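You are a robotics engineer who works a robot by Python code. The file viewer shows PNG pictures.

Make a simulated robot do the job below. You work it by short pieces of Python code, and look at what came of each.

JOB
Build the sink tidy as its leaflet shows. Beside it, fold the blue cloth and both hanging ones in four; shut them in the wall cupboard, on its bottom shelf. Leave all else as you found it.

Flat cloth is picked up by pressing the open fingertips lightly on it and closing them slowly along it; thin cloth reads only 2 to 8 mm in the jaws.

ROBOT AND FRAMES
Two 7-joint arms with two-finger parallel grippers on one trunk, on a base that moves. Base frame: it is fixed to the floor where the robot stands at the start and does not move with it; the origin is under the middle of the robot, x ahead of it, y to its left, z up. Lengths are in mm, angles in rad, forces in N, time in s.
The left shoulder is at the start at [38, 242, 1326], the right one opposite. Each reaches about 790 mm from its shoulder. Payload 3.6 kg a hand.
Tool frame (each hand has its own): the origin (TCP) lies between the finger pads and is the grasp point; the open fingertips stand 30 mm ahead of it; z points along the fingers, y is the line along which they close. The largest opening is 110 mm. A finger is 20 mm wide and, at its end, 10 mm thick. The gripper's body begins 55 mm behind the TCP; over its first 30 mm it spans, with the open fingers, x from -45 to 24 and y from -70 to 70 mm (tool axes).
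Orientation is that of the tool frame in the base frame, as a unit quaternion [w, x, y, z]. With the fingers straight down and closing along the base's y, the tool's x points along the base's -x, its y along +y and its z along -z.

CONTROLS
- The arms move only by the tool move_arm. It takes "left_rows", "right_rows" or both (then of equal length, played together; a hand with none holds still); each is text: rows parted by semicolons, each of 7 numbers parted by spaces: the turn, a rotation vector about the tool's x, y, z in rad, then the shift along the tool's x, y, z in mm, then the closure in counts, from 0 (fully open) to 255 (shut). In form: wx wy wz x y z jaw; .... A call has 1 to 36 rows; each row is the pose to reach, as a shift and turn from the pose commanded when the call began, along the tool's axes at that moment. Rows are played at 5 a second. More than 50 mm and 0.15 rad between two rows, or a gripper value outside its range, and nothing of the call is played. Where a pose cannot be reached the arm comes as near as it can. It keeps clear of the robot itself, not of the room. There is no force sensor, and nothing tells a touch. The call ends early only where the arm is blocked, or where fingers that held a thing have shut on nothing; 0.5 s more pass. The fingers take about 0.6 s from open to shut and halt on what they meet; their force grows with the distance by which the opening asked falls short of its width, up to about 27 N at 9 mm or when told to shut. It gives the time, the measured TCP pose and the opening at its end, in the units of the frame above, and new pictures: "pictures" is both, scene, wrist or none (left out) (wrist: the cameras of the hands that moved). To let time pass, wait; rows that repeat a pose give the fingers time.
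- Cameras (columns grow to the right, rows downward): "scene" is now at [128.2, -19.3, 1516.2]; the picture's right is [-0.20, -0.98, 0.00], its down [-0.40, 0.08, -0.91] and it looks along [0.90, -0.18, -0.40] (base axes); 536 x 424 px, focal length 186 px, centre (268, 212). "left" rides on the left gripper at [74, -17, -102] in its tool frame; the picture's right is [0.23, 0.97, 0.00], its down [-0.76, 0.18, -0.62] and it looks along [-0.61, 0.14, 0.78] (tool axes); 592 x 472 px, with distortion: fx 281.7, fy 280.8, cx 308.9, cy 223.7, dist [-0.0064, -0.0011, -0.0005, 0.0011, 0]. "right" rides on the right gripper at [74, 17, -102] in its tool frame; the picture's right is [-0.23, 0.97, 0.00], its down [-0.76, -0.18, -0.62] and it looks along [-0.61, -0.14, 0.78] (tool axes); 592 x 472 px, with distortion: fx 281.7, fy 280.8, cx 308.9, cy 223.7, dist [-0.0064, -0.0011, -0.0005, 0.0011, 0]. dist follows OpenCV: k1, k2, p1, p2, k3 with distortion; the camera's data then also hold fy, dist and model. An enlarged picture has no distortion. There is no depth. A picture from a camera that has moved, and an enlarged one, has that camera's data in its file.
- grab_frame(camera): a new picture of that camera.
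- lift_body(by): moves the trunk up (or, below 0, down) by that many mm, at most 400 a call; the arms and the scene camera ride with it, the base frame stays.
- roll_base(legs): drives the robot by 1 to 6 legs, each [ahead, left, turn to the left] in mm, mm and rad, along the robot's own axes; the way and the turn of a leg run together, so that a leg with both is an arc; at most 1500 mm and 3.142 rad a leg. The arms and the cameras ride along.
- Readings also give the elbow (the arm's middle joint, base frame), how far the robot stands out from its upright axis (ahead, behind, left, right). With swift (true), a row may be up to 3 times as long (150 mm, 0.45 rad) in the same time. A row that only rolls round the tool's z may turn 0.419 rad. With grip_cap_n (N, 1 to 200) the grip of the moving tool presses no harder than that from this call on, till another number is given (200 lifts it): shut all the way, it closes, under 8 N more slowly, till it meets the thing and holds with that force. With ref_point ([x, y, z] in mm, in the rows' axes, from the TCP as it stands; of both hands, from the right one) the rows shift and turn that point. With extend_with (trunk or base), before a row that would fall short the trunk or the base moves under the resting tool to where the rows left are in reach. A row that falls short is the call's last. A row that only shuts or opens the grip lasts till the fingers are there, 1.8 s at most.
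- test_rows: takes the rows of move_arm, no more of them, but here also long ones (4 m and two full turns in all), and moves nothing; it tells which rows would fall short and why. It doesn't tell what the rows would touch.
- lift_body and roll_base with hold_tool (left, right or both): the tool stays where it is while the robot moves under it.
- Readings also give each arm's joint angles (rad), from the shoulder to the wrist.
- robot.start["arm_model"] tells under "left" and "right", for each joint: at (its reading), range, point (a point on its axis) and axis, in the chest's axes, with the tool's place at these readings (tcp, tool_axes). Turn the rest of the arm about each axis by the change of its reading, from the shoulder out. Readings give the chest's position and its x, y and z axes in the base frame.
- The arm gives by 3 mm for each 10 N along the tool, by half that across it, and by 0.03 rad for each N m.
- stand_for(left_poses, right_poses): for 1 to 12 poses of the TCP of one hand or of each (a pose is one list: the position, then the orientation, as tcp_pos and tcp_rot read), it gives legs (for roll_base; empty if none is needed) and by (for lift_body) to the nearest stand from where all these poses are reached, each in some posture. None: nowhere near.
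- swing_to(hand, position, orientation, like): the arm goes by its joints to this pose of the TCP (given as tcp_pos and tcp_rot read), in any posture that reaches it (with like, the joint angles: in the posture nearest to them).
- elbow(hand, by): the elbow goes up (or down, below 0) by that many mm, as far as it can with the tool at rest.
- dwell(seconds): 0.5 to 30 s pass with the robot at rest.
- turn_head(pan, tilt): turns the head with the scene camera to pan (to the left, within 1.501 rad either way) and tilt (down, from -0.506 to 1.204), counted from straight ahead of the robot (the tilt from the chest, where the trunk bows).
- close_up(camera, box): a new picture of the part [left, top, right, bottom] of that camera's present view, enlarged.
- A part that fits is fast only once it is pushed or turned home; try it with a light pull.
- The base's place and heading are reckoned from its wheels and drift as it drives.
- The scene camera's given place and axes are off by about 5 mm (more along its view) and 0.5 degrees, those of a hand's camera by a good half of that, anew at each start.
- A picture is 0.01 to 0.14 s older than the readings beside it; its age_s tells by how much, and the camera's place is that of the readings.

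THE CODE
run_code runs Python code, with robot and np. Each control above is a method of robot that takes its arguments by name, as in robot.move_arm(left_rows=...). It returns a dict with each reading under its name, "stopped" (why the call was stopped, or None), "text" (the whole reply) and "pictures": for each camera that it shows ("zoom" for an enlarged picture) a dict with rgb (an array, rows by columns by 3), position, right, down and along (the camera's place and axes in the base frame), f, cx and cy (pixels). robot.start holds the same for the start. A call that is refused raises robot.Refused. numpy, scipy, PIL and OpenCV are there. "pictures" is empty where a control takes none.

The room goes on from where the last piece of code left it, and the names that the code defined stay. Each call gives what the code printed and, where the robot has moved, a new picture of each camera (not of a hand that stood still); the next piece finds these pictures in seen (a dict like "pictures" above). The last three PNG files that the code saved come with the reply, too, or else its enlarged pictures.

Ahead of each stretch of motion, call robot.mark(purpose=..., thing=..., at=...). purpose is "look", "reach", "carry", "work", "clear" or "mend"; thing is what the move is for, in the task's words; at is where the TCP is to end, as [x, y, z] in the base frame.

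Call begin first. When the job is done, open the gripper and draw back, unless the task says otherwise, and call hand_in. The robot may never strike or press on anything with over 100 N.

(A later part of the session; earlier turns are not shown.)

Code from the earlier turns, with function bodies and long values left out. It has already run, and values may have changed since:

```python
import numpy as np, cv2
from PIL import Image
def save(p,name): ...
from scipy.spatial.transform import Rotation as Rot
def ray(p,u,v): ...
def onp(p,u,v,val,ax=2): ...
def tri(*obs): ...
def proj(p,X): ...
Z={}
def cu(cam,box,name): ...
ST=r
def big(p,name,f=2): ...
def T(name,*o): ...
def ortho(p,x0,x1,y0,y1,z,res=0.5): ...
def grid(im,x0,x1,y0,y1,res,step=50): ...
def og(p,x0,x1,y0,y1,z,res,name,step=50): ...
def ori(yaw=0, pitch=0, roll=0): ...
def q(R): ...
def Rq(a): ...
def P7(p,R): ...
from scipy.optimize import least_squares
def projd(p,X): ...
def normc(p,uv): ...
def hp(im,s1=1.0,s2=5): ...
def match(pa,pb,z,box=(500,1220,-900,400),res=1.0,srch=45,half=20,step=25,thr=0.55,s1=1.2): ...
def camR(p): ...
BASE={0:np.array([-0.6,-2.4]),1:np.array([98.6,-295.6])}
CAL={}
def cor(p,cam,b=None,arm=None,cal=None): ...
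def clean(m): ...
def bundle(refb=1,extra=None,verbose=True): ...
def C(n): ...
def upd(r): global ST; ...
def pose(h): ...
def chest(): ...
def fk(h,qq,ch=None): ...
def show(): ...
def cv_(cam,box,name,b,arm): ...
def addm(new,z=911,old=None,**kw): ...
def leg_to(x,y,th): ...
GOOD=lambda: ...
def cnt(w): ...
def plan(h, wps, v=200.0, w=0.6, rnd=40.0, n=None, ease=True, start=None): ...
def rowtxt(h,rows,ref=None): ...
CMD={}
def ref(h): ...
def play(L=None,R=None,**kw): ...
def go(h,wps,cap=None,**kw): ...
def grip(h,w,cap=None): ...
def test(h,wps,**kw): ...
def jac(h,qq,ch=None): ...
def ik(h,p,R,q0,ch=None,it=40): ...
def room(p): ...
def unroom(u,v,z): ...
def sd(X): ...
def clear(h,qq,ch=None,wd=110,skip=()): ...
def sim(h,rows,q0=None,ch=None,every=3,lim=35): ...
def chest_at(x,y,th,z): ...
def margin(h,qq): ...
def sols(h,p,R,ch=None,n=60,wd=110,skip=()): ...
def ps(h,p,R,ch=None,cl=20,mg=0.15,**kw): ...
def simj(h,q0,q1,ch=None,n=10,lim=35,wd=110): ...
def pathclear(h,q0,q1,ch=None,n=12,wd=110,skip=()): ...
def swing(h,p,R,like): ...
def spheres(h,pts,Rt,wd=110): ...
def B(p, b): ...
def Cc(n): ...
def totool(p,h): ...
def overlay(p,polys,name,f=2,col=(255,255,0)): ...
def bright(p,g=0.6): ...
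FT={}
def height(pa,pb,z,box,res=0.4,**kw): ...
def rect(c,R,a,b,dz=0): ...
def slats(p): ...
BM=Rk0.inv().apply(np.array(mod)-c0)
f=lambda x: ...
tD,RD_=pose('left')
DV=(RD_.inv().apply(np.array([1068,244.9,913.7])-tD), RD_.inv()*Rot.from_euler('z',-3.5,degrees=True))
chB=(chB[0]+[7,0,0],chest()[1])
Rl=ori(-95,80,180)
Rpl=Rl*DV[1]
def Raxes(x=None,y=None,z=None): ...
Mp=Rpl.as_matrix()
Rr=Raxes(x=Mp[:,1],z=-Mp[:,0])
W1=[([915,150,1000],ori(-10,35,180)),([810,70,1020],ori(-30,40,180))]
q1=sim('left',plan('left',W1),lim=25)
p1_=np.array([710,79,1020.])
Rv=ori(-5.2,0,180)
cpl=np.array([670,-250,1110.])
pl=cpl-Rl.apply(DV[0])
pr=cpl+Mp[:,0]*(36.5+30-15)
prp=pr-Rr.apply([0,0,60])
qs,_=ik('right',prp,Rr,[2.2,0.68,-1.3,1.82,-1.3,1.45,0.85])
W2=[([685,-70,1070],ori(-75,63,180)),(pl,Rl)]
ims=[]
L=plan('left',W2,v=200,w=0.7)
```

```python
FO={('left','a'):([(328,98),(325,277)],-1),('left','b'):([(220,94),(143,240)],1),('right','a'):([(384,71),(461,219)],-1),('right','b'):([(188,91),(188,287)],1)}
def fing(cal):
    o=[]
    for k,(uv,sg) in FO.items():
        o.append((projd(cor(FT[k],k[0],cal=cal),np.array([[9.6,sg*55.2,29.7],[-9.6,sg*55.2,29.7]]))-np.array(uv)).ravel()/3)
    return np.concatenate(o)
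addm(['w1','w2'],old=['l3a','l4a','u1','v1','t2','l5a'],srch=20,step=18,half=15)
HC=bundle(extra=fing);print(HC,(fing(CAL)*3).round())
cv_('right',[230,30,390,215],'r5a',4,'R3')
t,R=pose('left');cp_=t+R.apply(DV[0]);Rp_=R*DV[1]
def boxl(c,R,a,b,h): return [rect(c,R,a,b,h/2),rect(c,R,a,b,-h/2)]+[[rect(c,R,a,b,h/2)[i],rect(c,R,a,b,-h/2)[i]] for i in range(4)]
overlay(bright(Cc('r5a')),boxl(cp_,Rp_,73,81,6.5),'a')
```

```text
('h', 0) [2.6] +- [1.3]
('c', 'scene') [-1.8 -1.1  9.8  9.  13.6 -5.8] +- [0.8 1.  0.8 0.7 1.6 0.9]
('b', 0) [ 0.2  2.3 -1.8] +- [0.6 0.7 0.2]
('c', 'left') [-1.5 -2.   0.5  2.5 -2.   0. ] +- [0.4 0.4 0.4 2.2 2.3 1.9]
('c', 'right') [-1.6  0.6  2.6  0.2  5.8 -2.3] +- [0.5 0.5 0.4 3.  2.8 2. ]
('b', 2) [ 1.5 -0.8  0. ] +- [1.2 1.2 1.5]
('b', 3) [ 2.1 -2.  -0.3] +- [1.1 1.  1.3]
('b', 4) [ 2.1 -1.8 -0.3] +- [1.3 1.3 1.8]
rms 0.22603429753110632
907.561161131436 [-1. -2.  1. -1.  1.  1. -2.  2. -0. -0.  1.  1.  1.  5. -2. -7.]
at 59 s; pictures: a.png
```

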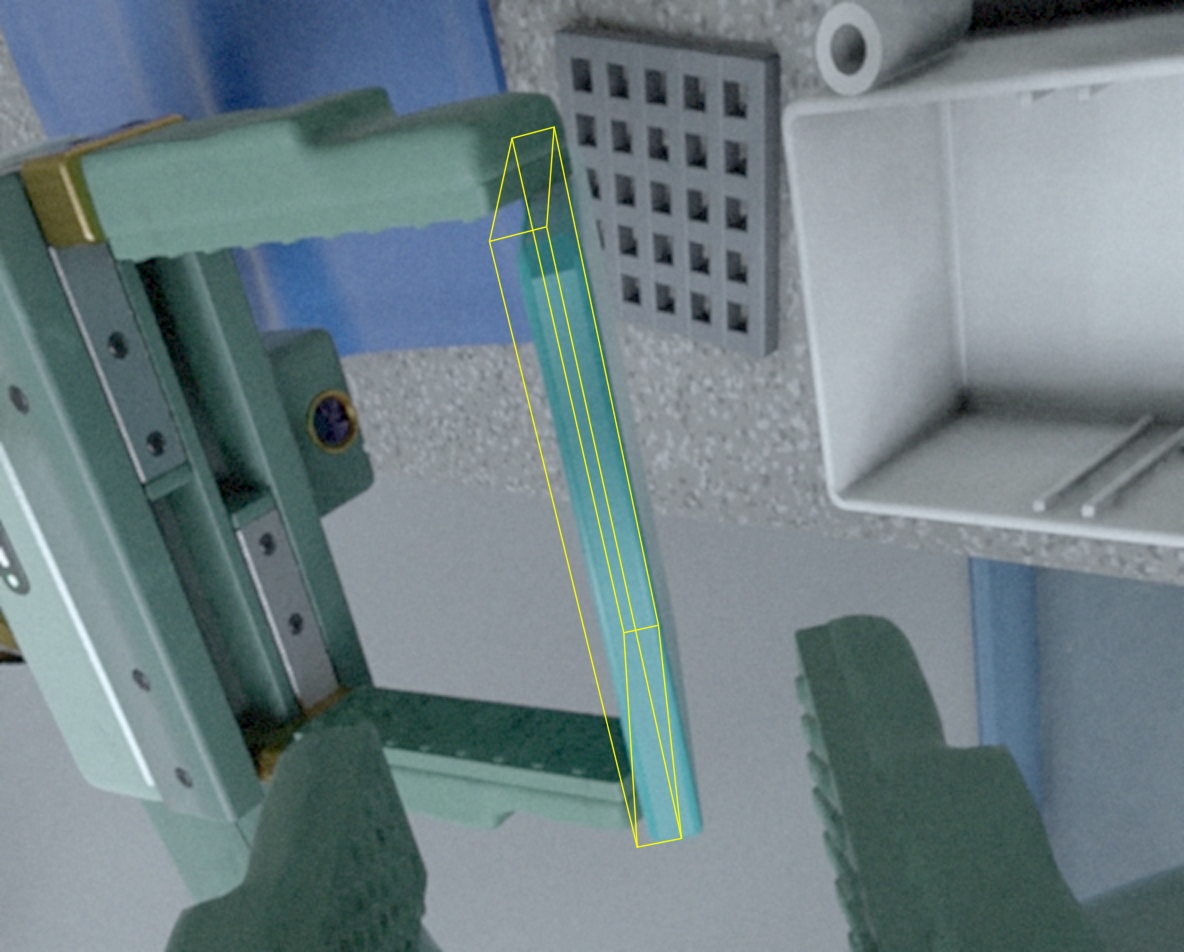

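```python
pc=Cc('r5a');obs=np.array([[532,275],[577,268],[654,840],[702,832]])/2
mod=np.array([[36.5,37.5,3.3],[36.5,37.5,-3.3],[36.5,-37.5,3.3],[36.5,-37.5,-3.3]])
f=lambda x:np.r_[(projd(pc,cp_+x[:3]+(Rot.from_rotvec(x[3:]/100)*Rp_).apply(mod))-obs).ravel(),x[:3]/4,x[3:]/1.]
r=least_squares(f,np.zeros(6));print(r.x,r.fun)
tR,RR=pose('right');print(RR.inv().apply(r.x[:3]))
cp2=cp_+r.x[:3];Mp=(Rot.from_rotvec(r.x[3:]/100)*Rp_).as_matrix();Rr=Raxes(x=Mp[:,1],z=-Mp[:,0]);pr=cp2+Mp[:,0]*(36.5+30-14);print(pr)
```

```text
[-2.  -3.2 -1.1 -0.   0.6  0.3] [-3.2  2.   3.3 -1.7  0.5 -0.  -0.7 -0.4 -0.5 -0.8 -0.3 -0.   0.6  0.3]
[-1.7  3.2 -1.6]
[ 665.4 -290.4 1145.9]
at 59 s; pictures: none, as the robot has not moved
```

```python
pr=cp2+Mp[:,0]*(36.5+30-25)
robot.mark(purpose='reach',thing='divider',at=pr.tolist())
go('right',[(pr-Rr.apply([0,0,35]),Rr,30),(pr,Rr,22)],v=100)
grip('right',0,cap=200)
robot.mark(purpose='clear',thing='divider',at=[690,-90,1090])
grip('left',100)
go('left',[(pl-Rl.apply([0,0,45]),Rl),([690,-90,1090],ori(-80,60,180))],v=200,w=0.7);show()
cv_('right',[200,0,420,260],'r6a',4,'R4');big(bright(Z['r6a']),'a')
```

```text
right width 6.8
left width 99.9
left [ 689.7  -89.8 1089.6] z [0.155, -0.851, -0.502] y [-0.984, -0.176, -0.004] w 99.9 elbow [499.0, 272.1, 1051.0] q [1.5, 1.23, -0.77, 2.14, -1.36, 1.25, -0.74]
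right [ 665.7 -283.3 1138.6] z [0.056, 0.7, -0.712] y [-0.074, -0.709, -0.702] w 6.8 elbow [530.9, -665.0, 1192.0] q [2.29, 0.63, -1.46, 1.85, -1.23, 1.25, 0.92]
t 63.3 base [215.7, -233.2, -0.089] chest [308.7, -241.2, 1077.0] bow 0.267 trunk [-190.0, 573.0] out [550.0, 330.0, 600.0, 460.0] head [0.051, 0.799]
at 63 s; pictures: scene, right, left, a.png
```

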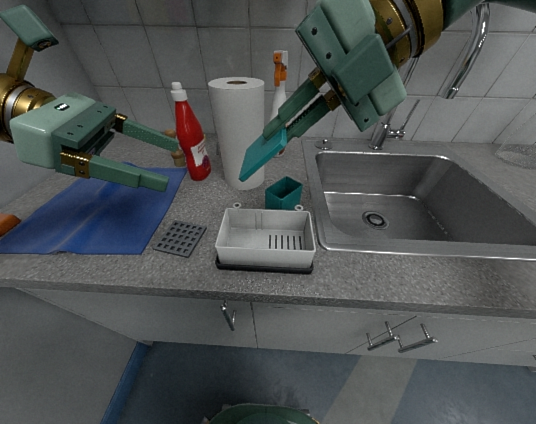

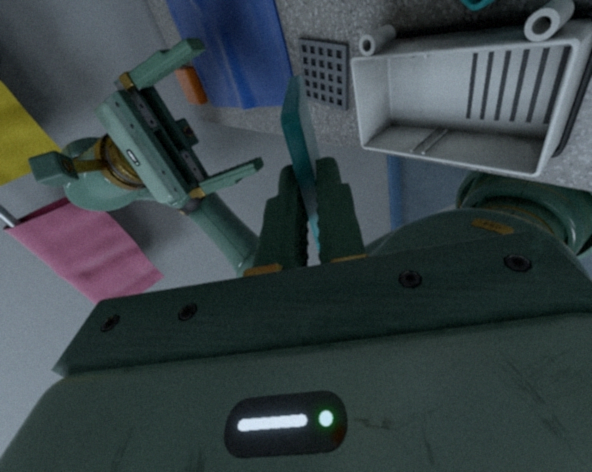

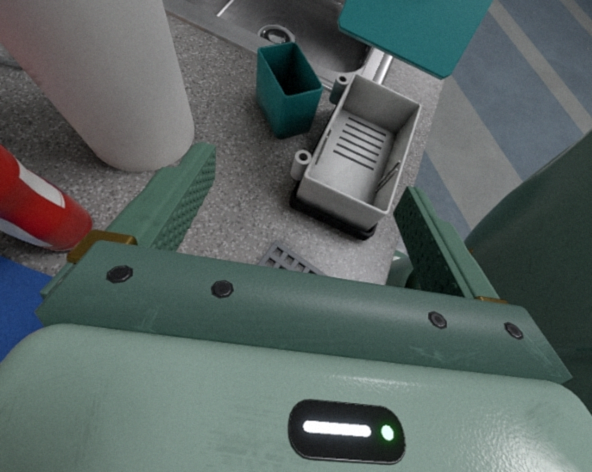

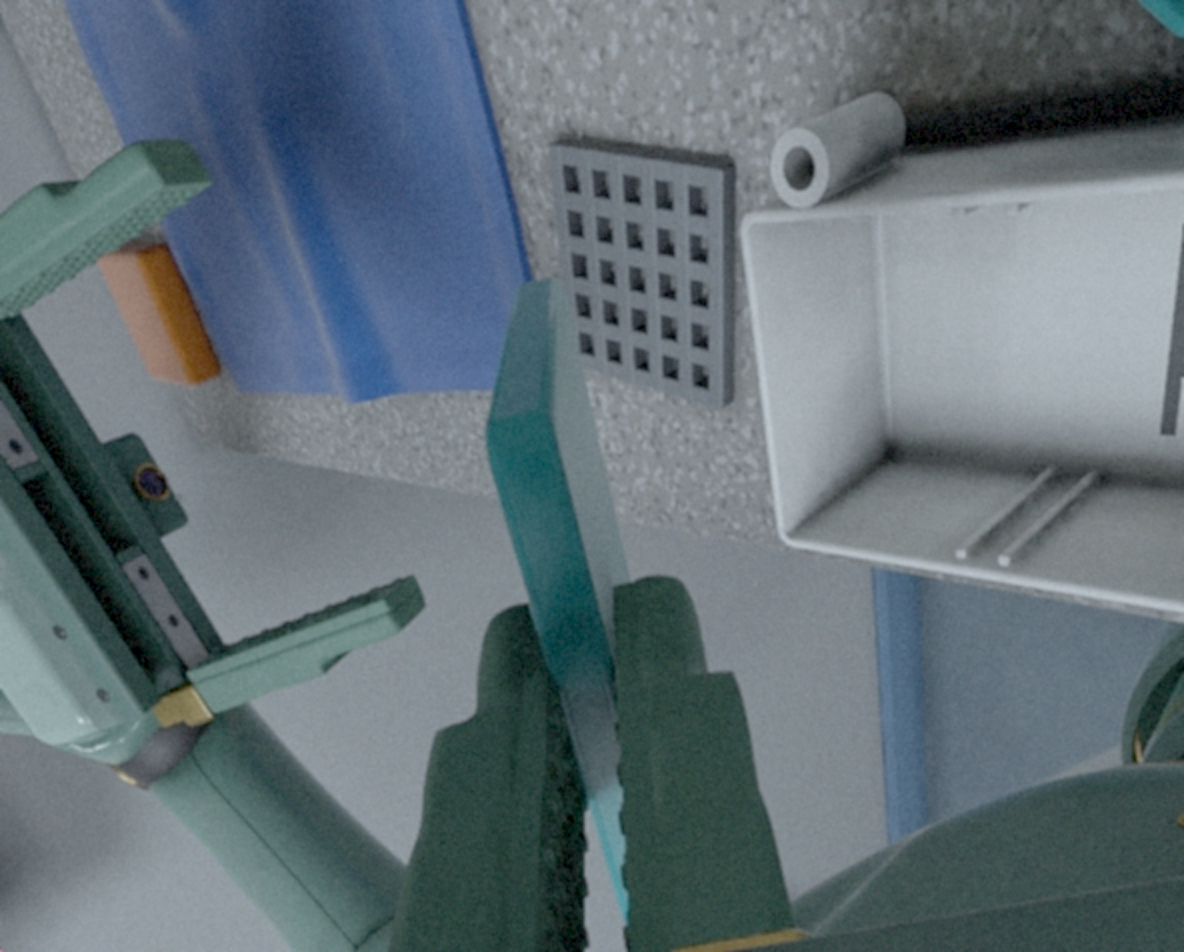

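```python
Rv=ori(-5.2,0,180);Sv=B([646.5,-240,1057],4);print(Sv)
robot.mark(purpose='carry',thing='divider',at=Sv.tolist())
W=[(Sv+[0,-3,25],Rv),(Sv,Rv)]
sim('right',plan('right',W));go('right',W,v=120,w=0.6);show()
cv_('right',[210,0,420,200],'r7a',4,'R5');cv_('scene',[215,170,320,275],'w3',4,'s7')
big(bright(Z['r7a']),'a');big(bright(Z['w3']),'b')
```

```text
[ 644.4 -238.1 1057. ]
0 [ 665. -282. 1137.] el [ 532. -661. 1196.] [2.3, 0.62, -1.48, 1.84, -1.24, 1.27, 0.92]  {}
3 [ 657. -266. 1116.] el [ 540. -613. 1236.] [2.43, 0.44, -1.59, 1.76, -1.32, 1.47, 0.91]  {}
6 [ 648. -248. 1092.] el [ 542. -543. 1270.] [2.54, 0.21, -1.72, 1.65, -1.37, 1.7, 0.85]  {}
9 [ 644. -238. 1057.] el [ 549. -511. 1268.] [2.53, 0.11, -1.78, 1.63, -1.41, 1.72, 0.87]  {}
left [ 689.7  -89.8 1089.7] z [0.154, -0.852, -0.501] y [-0.985, -0.175, -0.005] w 99.9 elbow [500.0, 271.8, 1051.0] q [1.5, 1.22, -0.77, 2.14, -1.35, 1.25, -0.74]
right [ 643.6 -238.3 1057.2] z [-0.002, -0.002, -1.0] y [-0.09, -0.996, 0.002] w 6.8 elbow [549.0, -511.1, 1266.9] q [2.53, 0.11, -1.78, 1.64, -1.42, 1.74, 0.88]
t 65.7 base [215.7, -233.2, -0.089] chest [308.8, -241.0, 1077.0] bow 0.267 trunk [-190.0, 573.0] out [530.0, 330.0, 600.0, 310.0] head [0.051, 0.799]
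at 66 s; pictures: scene, right, a.png, b.png
```

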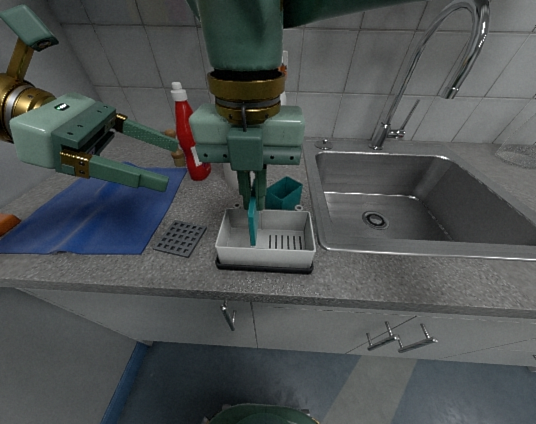

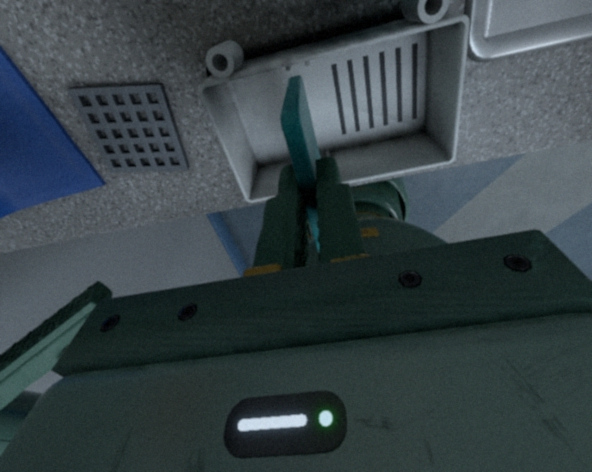

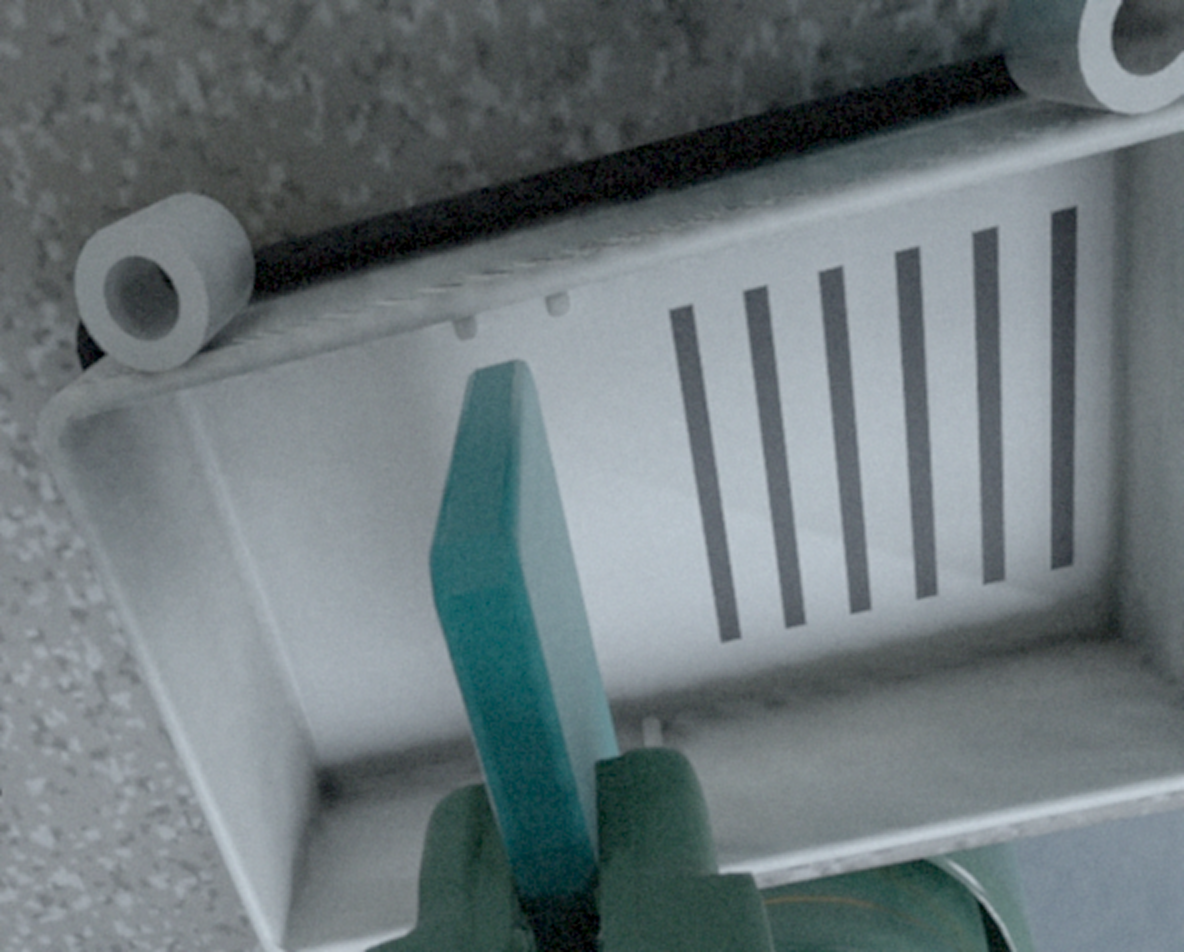

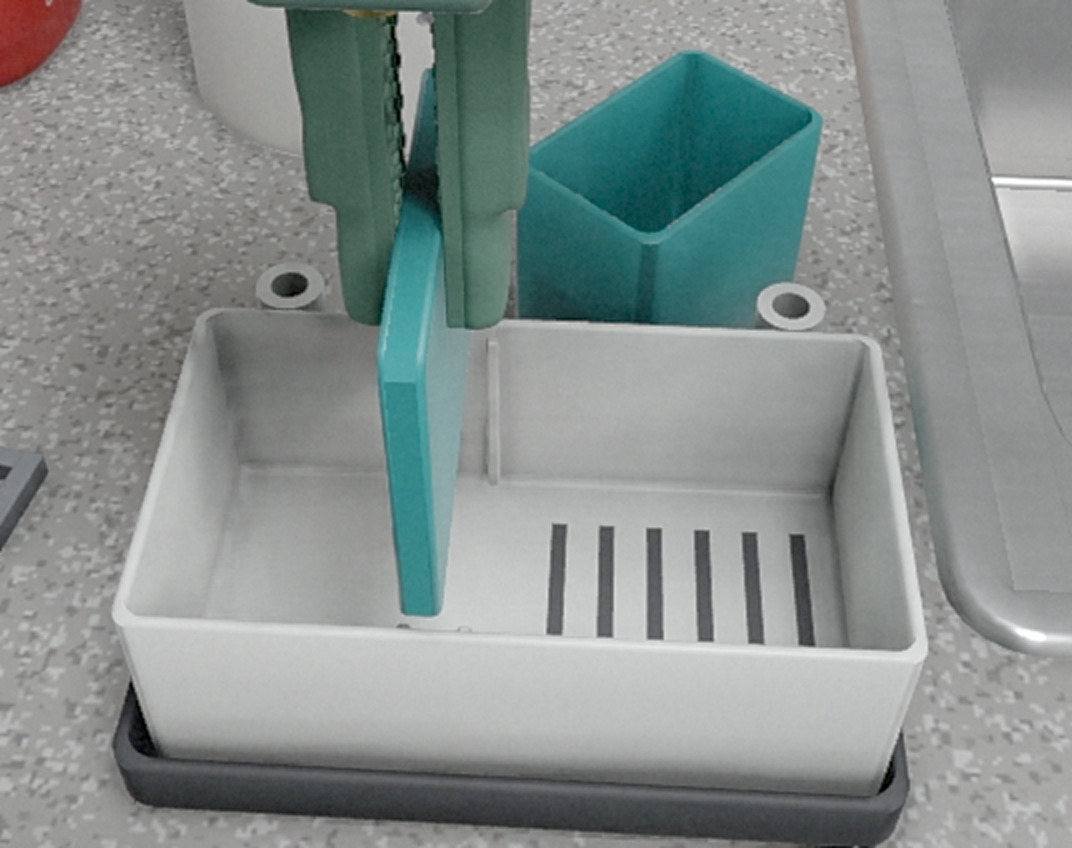

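```python
cv_('left',[270,20,470,240],'l13a',4,'L12');big(bright(Z['l13a']),'a')
def blobs_slats(p,L=(100,260),thr=0.75,k=31):
    g=cv2.GaussianBlur(p['rgb'].astype('f4').mean(2),(0,0),0.8);bg=cv2.morphologyEx(g,cv2.MORPH_CLOSE,np.ones((k,k),'u1'))
    n,lab,st,ce=cv2.connectedComponentsWithStats((g<thr*bg).astype('u1'));out=[]
    for i in range(1,n):
        if st[i,4]<200: continue
        pts=np.argwhere(lab==i)[:,::-1].astype(float);c=pts.mean(0);u,s_,vt=np.linalg.svd(pts-c,full_matrices=False);l,w_=np.sqrt(12)*s_/np.sqrt(len(pts))
        if L[0]<l<L[1] and 9<l/w_<20 and len(pts)>0.85*l*w_: out.append([c-vt[0]*l/2,c+vt[0]*l/2])
    return np.array(out)
sl=blobs_slats(Z['r7a']);print(sl*2);print(BM)
```

```text
[[[1064.4  201.6]
  [1061.5  561.3]]

 [[ 984.2  221.2]
  [ 993.1  576.4]]

 [[ 906.2  242.5]
  [ 925.9  591.3]]

 [[ 829.3  262.5]
  [ 859.6  606.2]]

 [[ 753.6  282. ]
  [ 794.2  620.5]]

 [[ 679.   300.8]
  [ 729.6  635.4]]]
[[ 67.1  28.5 -55.5]
 [ 66.9 -28.2 -55.5]
 [ 55.   28.6 -55.5]
 [ 54.8 -28.  -55.5]
 [ 42.9  28.6 -55.5]
 [ 42.8 -28.1 -55.5]
 [ 30.8  28.8 -55.5]
 [ 30.7 -28.  -55.5]
 [ 18.8  28.7 -55.5]
 [ 18.7 -27.9 -55.5]
 [  6.8  28.6 -55.5]
 [  6.6 -28.3 -55.5]
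 [ 60.5  53.    0. ]
 [ 78.  -43.1   0. ]
 [-11.   40.4  -3. ]
 [-22.9  40.4  -3. ]
 [-11.2 -41.2  -3. ]
 [-23.3 -41.2  -3. ]]
at 66 s; pictures: a.png
```

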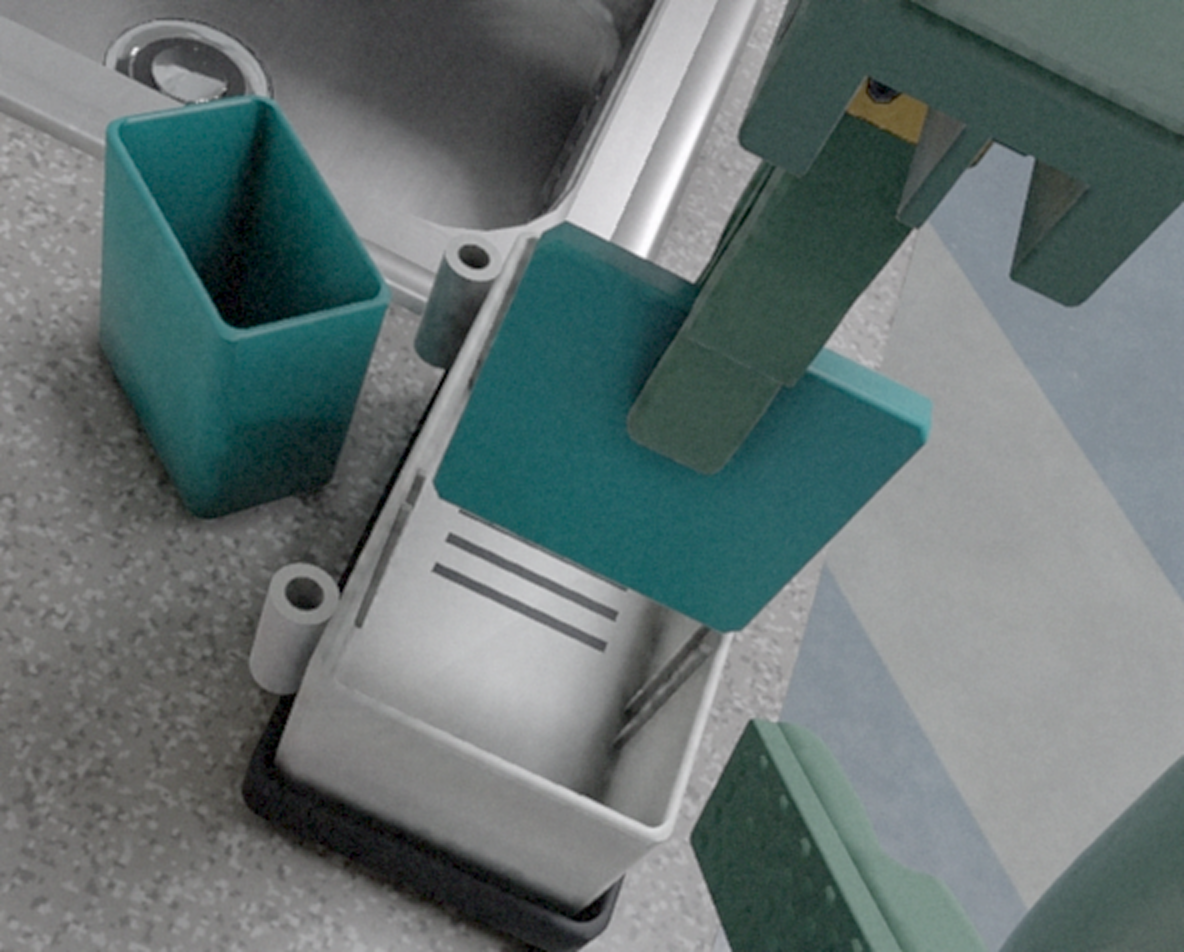

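```python
def multifit(views,bodies,obs,camsig=(4,0.006),verbose=True):
    # views: name->picture (first is held fixed); bodies: name->(c,R,sig_pos,sig_rot); obs: (view,body,model pt,uv[,sigma px])
    vn=list(views);bn=list(bodies)
    def un(x):
        Vv={vn[0]:views[vn[0]]}
        for i,n in enumerate(vn[1:]):
            d=x[6*i:6*i+6];p=dict(views[n]);Rm=Rot.from_rotvec(d[3:]*camsig[1]).as_matrix();p['position']=p['position']+d[:3]*camsig[0]
            for k in('right','down','along'): p[k]=Rm@p[k]
            Vv[n]=p
        Bb={}
        for i,n in enumerate(bn):
            d=x[6*(len(vn)-1+i):][:6];c,R,sp,sr=bodies[n];Bb[n]=(c+d[:3]*sp,Rot.from_rotvec(d[3:]*sr)*R)
        return Vv,Bb
    def f(x):
        Vv,Bb=un(x)
        return np.concatenate([(projd(Vv[o[0]],Bb[o[1]][0]+Bb[o[1]][1].apply(o[2]))[0]-np.array(o[3]))/(o[4] if len(o)>4 else 1) for o in obs]+[x])
    r=least_squares(f,np.zeros(6*(len(vn)-1+len(bn))),loss='soft_l1',f_scale=1.5);Vv,Bb=un(r.x)
    if verbose:
        e=r.fun[:2*len(obs)].reshape(-1,2);print('rms',np.sqrt((e**2).mean()).round(2),[(o[0],o[1],np.round(o[2]).tolist(),e[i].round(1).tolist()) for i,o in enumerate(obs) if np.abs(e[i]).max()>2.2])
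    return Vv,Bb
h2_=lambda u,v:((u+.5)/2-.5,(v+.5)/2-.5)
SL=[[x,y,-55.5] for x in(67,54.9,42.8,30.7,18.7,6.7) for y in(28.4,-28.4)]
SK=[[-60,53,0],[60.3,53,0]]
obs=[('r','b',SL[i],uv) for i,uv in enumerate(sl.reshape(-1,2))]
obs+=[('r','b',SK[0],h2_(141,297)),('r','b',[-22.9,40.6,-3],h2_(466,328),2),('r','b',[-11,40.6,-3],h2_(558,304),2)]
obs+=[('r','p',m,h2_(*uv),1.5) for m,uv in(([40.5,-3.5,70],(474,370)),([40.5,3.5,70],(517,360)),([40.5,-3.5,3],(431,555)),([40.5,3.5,3],(519,540)),([37.5,-3.5,0],(437,603)),([37.5,3.5,0],(526,585)))]
obs+=[('s','b',SK[0],h2_(289,285)),('s','b',SK[1],h2_(790,304)),('s','b',SL[0],h2_(797,535)),('s','b',SL[10],h2_(560,524)),('s','b',[-11,40.6,-3],h2_(493,342),2)]
obs+=[('s','p',m,h2_(*uv)) for m,uv in(([-40.5,-3.5,70],(403,612)),([-40.5,3.5,70],(436,614)),([-40.5,-3.5,3],(383,380)),([-40.5,3.5,3],(417,383)),([-37.5,-3.5,0],(381,348)),([-37.5,3.5,0],(414,350)))]
obs+=[('l','b',SK[0],h2_(305,593)),('l','b',SK[1],h2_(474,256)),('l','b',SL[10],h2_(434,568)),('l','b',SL[11],h2_(605,647)),('l','b',SL[8],h2_(448,537)),('l','b',SL[9],h2_(617,615))]
obs+=[('l','p',m,h2_(*uv)) for m,uv in(([40.5,-3.5,70],(434,482)),([37.5,-3.5,73],(440,497)),([-37.5,-3.5,73],(722,632)),([-40.5,-3.5,70],(742,628)),([40.5,-3.5,3],(539,238)),([-40.5,-3.5,3],(926,441)))]
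tR,RR=pose('right')
Vv,Bb=multifit({'r':Cc('r7a'),'s':Cc('w3'),'l':Cc('l13a')},{'b':(np.array([643,-255,969.]),Rot.from_euler('z',-95.2,degrees=True),8,np.array([.01,.01,.03])),'p':(tR+RR.apply([0,0,5]),RR,np.array([5,1,5]),np.array([.01,.04,.01]))},obs)
cb,Rk=Bb['b'];cp_,Rp_=Bb['p']
print('basket',cb,Rk.as_euler('ZYX',degrees=True));print('plate in tool',RR.inv().apply(cp_-tR),np.degrees((RR.inv()*Rp_).as_rotvec()))
print('plate bottom corners in basket',Rk.inv().apply(cp_+Rp_.apply([[40.5,0,73],[-40.5,0,73],[40.5,0,0],[-40.5,0,0]])-cb))
def bl(cb,Rk):
    L=[rect(cb,Rk,158,90),rect(cb,Rk,153,85)]+[[cb+Rk.apply(SL[i]),cb+Rk.apply(SL[i+1])] for i in range(0,12,2)]
    a=np.linspace(0,2*np.pi,24);L+=[cb+Rk.apply(np.array(s_)+np.c_[4.5*np.cos(a),4.5*np.sin(a),0*a]) for s_ in SK]
    L+=[[cb+Rk.apply([x,y,-3]),cb+Rk.apply([x,y,-55])] for x in(-11.1,-23.1) for y in(40.8,-40.8)]
    return L
for n,nm in zip('rsl','abc'): overlay(bright(Vv[n]),bl(cb,Rk)+boxl(cp_+Rp_.apply([0,0,36.5]),Rp_,81,7,73),nm)
```

```text
rms 1.13 [('r', 'b', [-60, 53, 0], [2.7, 0.1]), ('r', 'p', [40.0, 4.0, 70.0], [3.0, -1.0]), ('s', 'p', [-40.0, -4.0, 3.0], [-2.8, -1.7]), ('s', 'p', [-40.0, 4.0, 3.0], [2.1, -2.2]), ('s', 'p', [-38.0, 4.0, 0.0], [4.1, 1.0]), ('l', 'p', [40.0, -4.0, 3.0], [-0.5, 3.4])]
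basket [ 644.8 -257.4  969.9] [-95.1  -0.2   0.2]
plate in tool [-0.9  0.1  9.4] [0.1 0.8 0.1]
plate bottom corners in basket [[-18.7  37.6   5.3]
 [-19.  -43.4   4.6]
 [-18.5  37.   78.3]
 [-18.7 -44.   77.6]]
at 66 s; pictures: a.png, b.png, c.png
```

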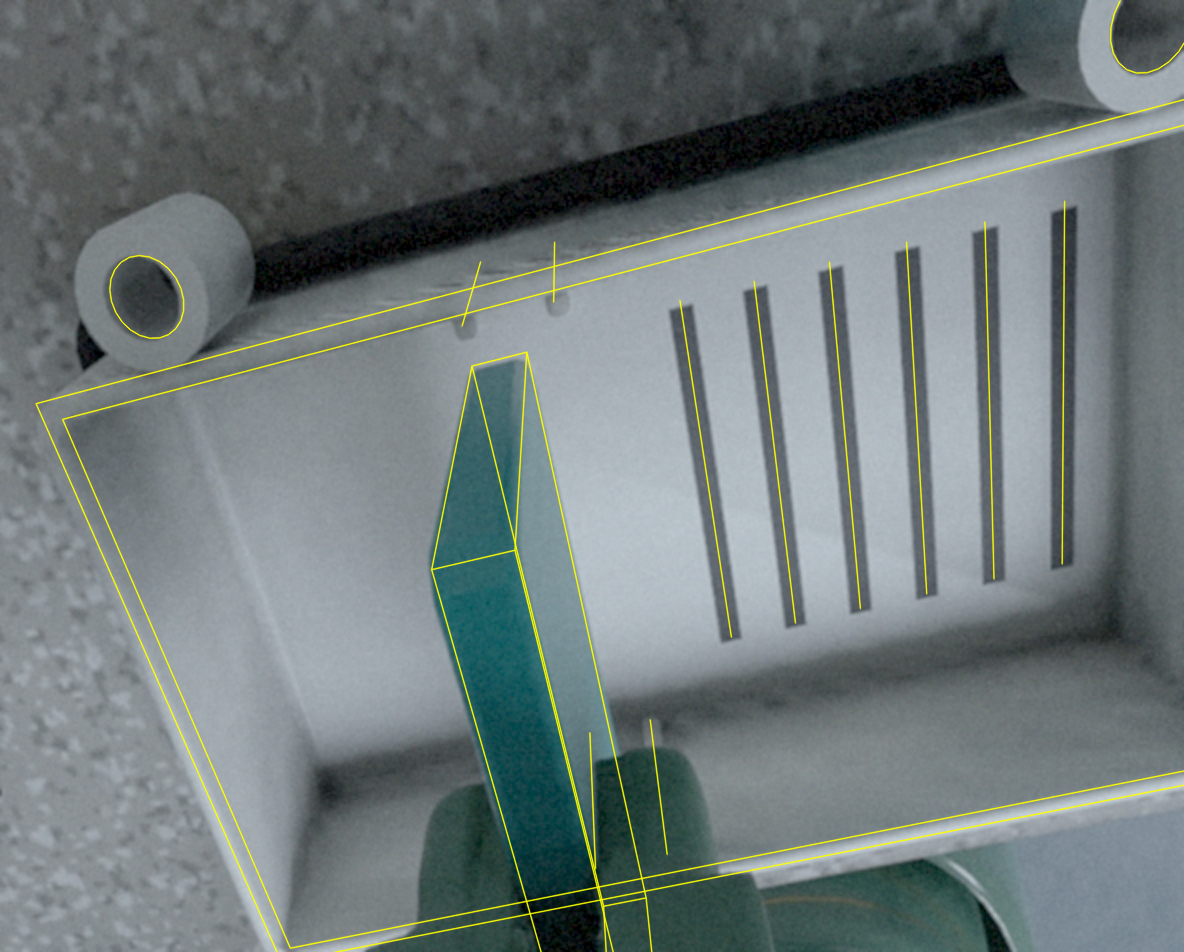

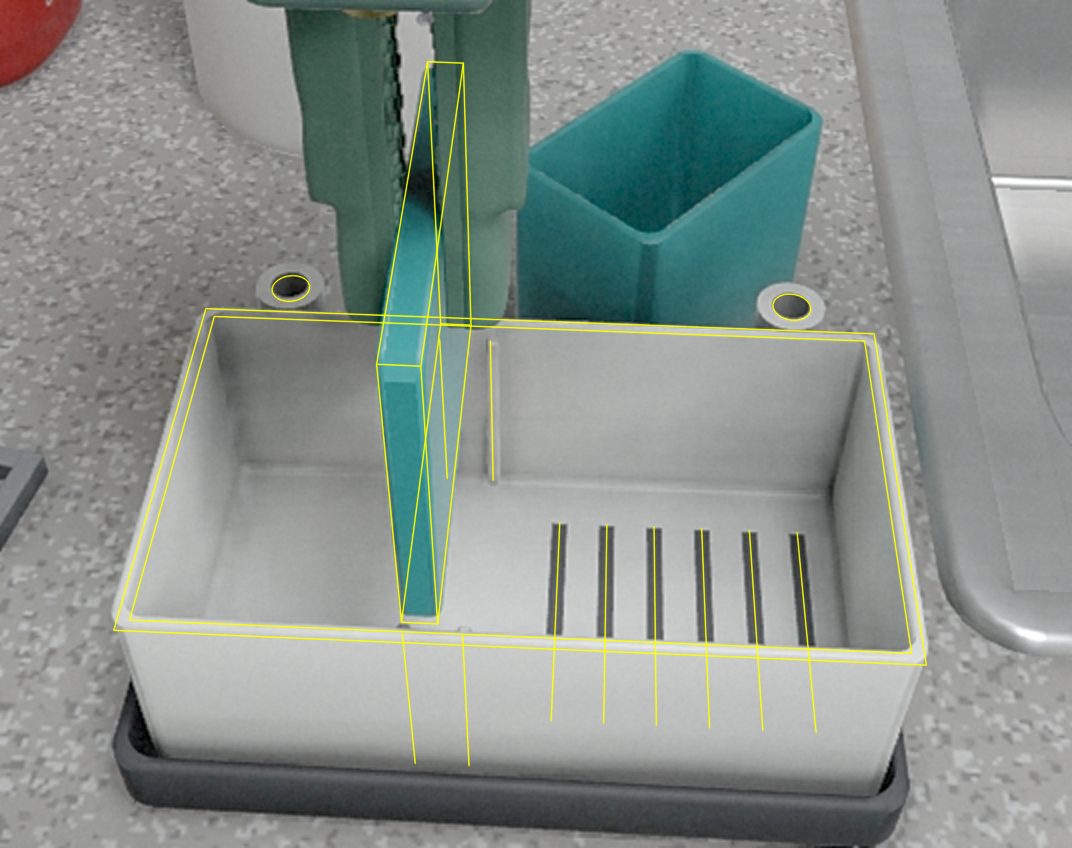

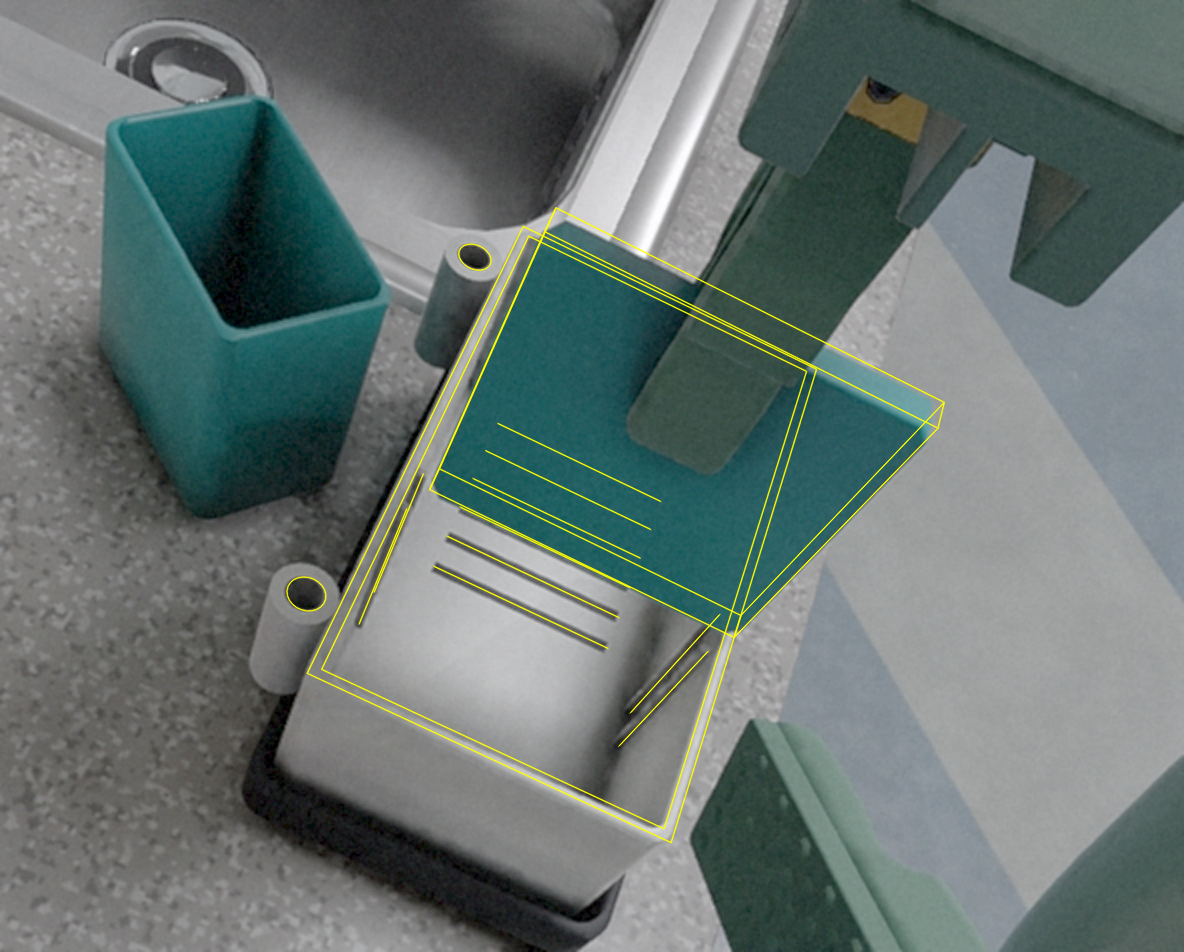

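```python
Rw=Rot.from_rotvec(Rk.apply([np.radians(-0.5),0,0]))
botc=cp_+Rp_.apply([0,0,73]);tgt=cb+Rk.apply([-17.1,0,4.95])
Rn=Rw*ref('right')[1];pn=tgt+Rw.apply(tR-botc)+(ref('right')[0]-tR);print(pn,Rk.inv().apply((Rw*Rp_).apply([[1,0,0],[0,0,1]]))*100)
robot.mark(purpose='work',thing='divider',at=(pn-[0,0,61]).tolist())
go('right',[(pn,Rn),(pn-[0,0,16],Rn)],v=25,rnd=1);print(pose('right')[0],pn-[0,0,16])
cv_('scene',[215,170,320,275],'w4',4,'s7');big(bright(Z['w4']),'b')
```

```text
[ 647.9 -240.2 1057. ] [[   0.3  100.    -0. ]
 [  -0.4   -0.  -100. ]]
off right [-1.6 -0.3  6.1] 0.005
[ 646.3 -240.5 1047.1] [ 647.9 -240.2 1041. ]
at 67 s; pictures: scene, right, b.png
```

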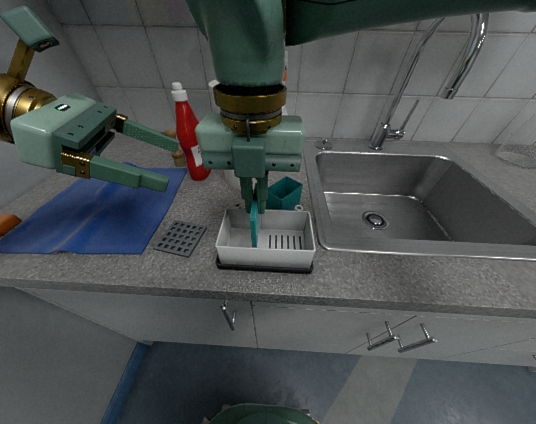

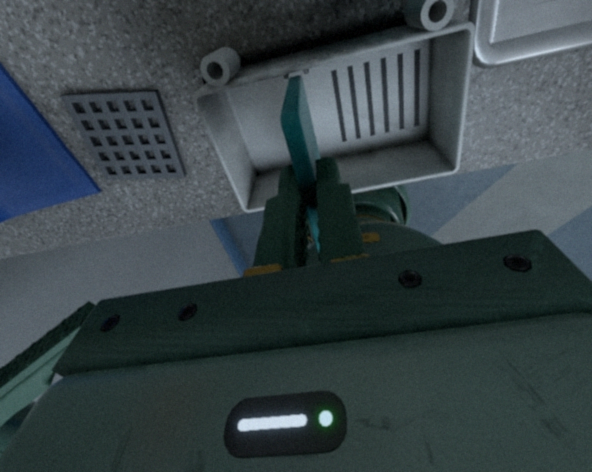

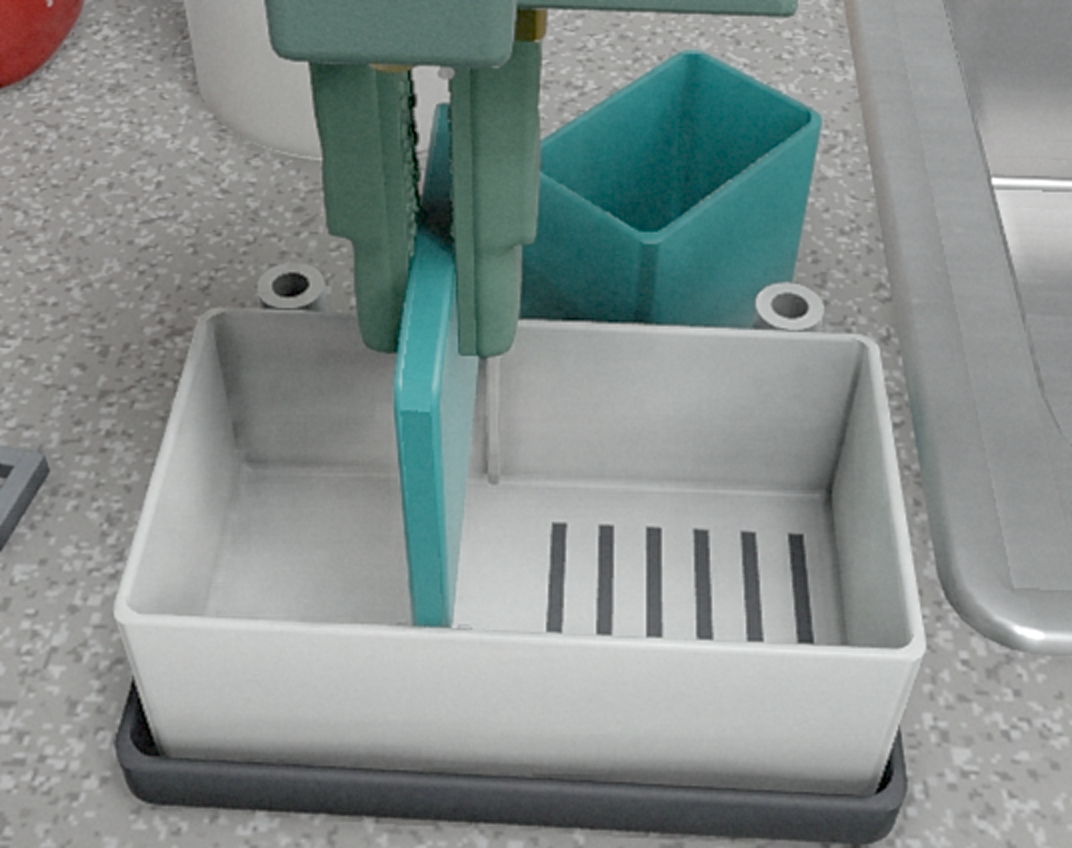

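```python
cv_('right',[265,50,335,106],'r8a',4,'R6');cv_('scene',[244,234,272,256],'w5',4,'s7')
cv_('left',[320,100,420,190],'l14a',4,'L12')
big(bright(Z['r8a']),'a');big(bright(Z['w5'],0.9),'b');big(bright(Z['l14a']),'c')
```

```text
at 67 s; pictures: a.png, b.png, c.png
```

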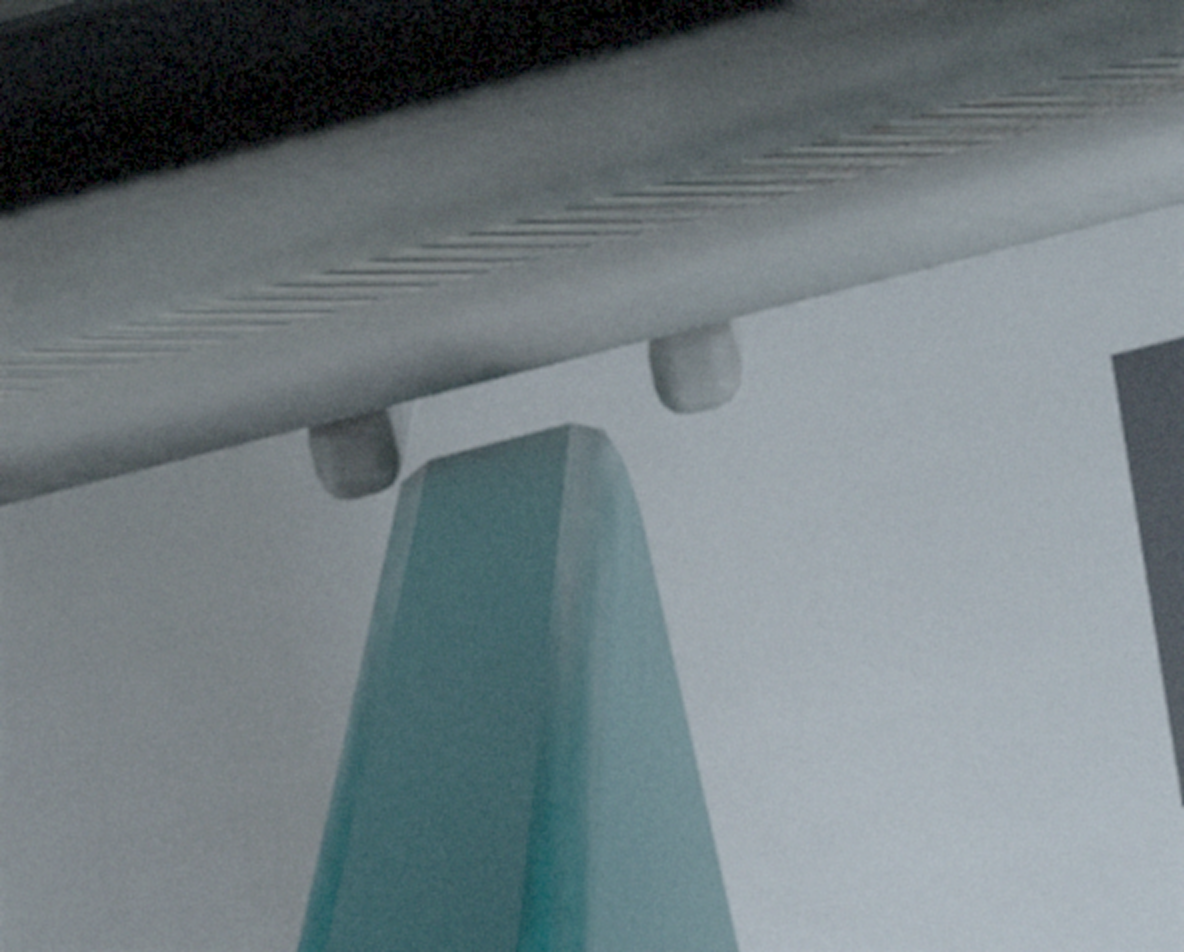

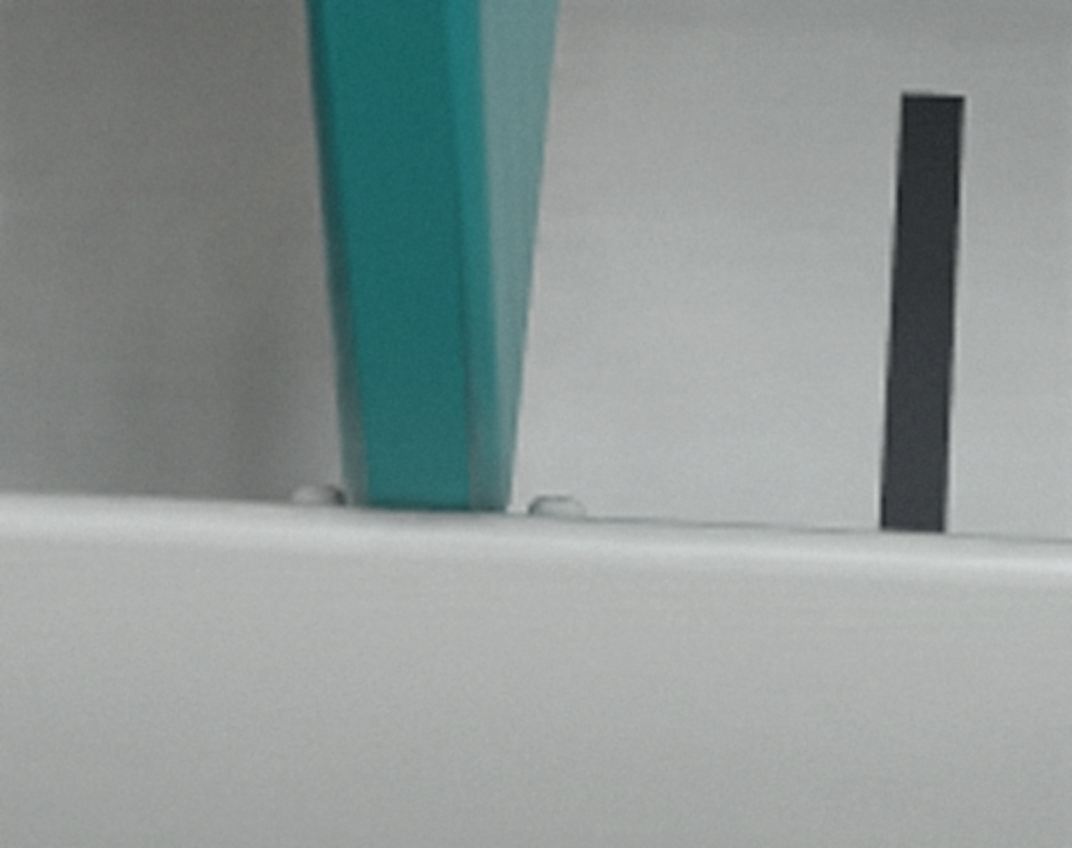

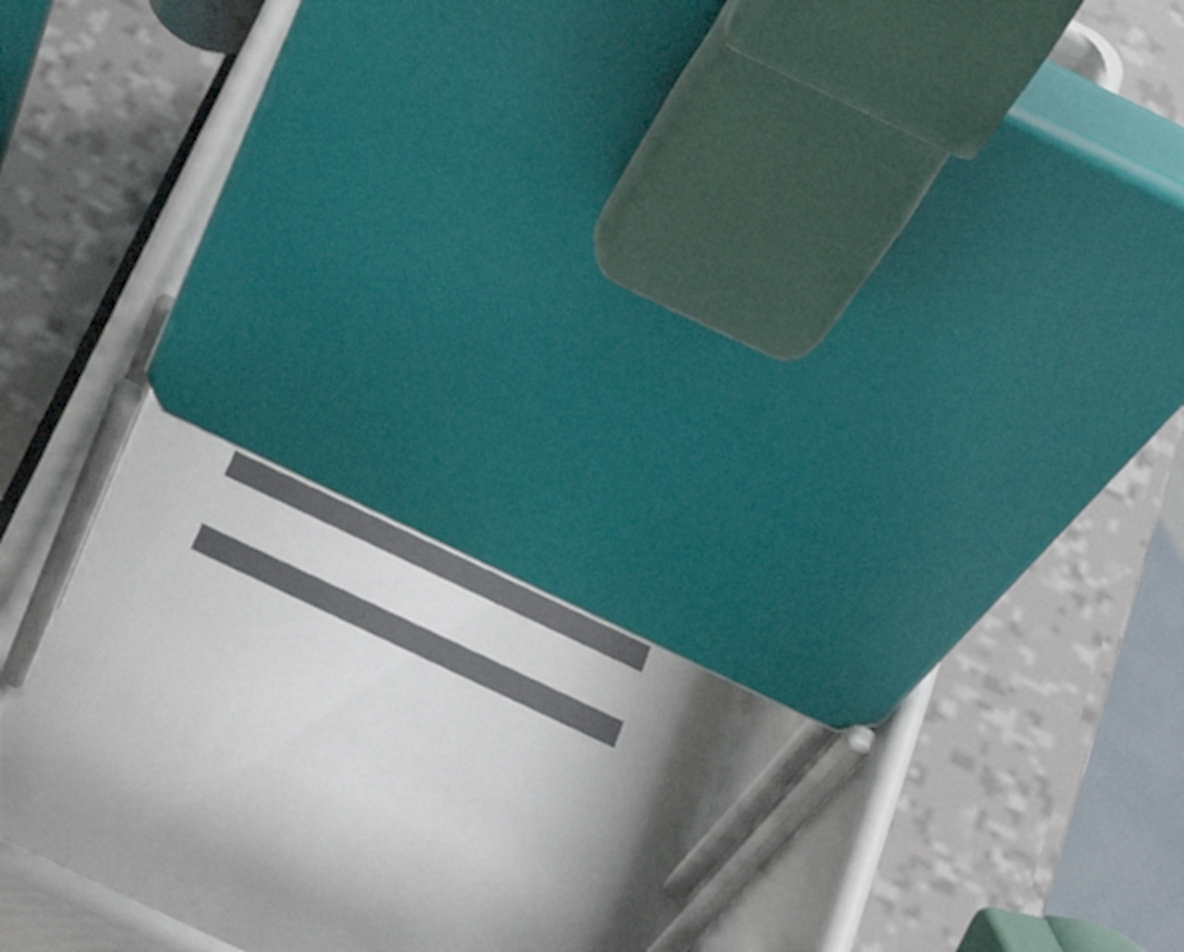

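```python
pn=pn+Rk.apply([0.9,0.4,0])
robot.mark(purpose='work',thing='divider',at=(pn-[0,0,61]).tolist())
go('right',[(pn-[0,0,7],Rn),(pn-[0,0,18],Rn)],v=20,rnd=0.3);print(pose('right')[0],pn-[0,0,18])
cv_('right',[265,50,335,106],'r8b',4,'R6');cv_('scene',[244,234,272,256],'w6',4,'s7')
Image.fromarray(np.hstack([bright(Z['r8b'])['rgb'][:424],Z['w6']['rgb']])).save('a.png')
```

```text
[ 647.9 -241.2 1039.4] [ 648.2 -241.1 1039. ]
at 69 s; pictures: scene, right, a.png
```

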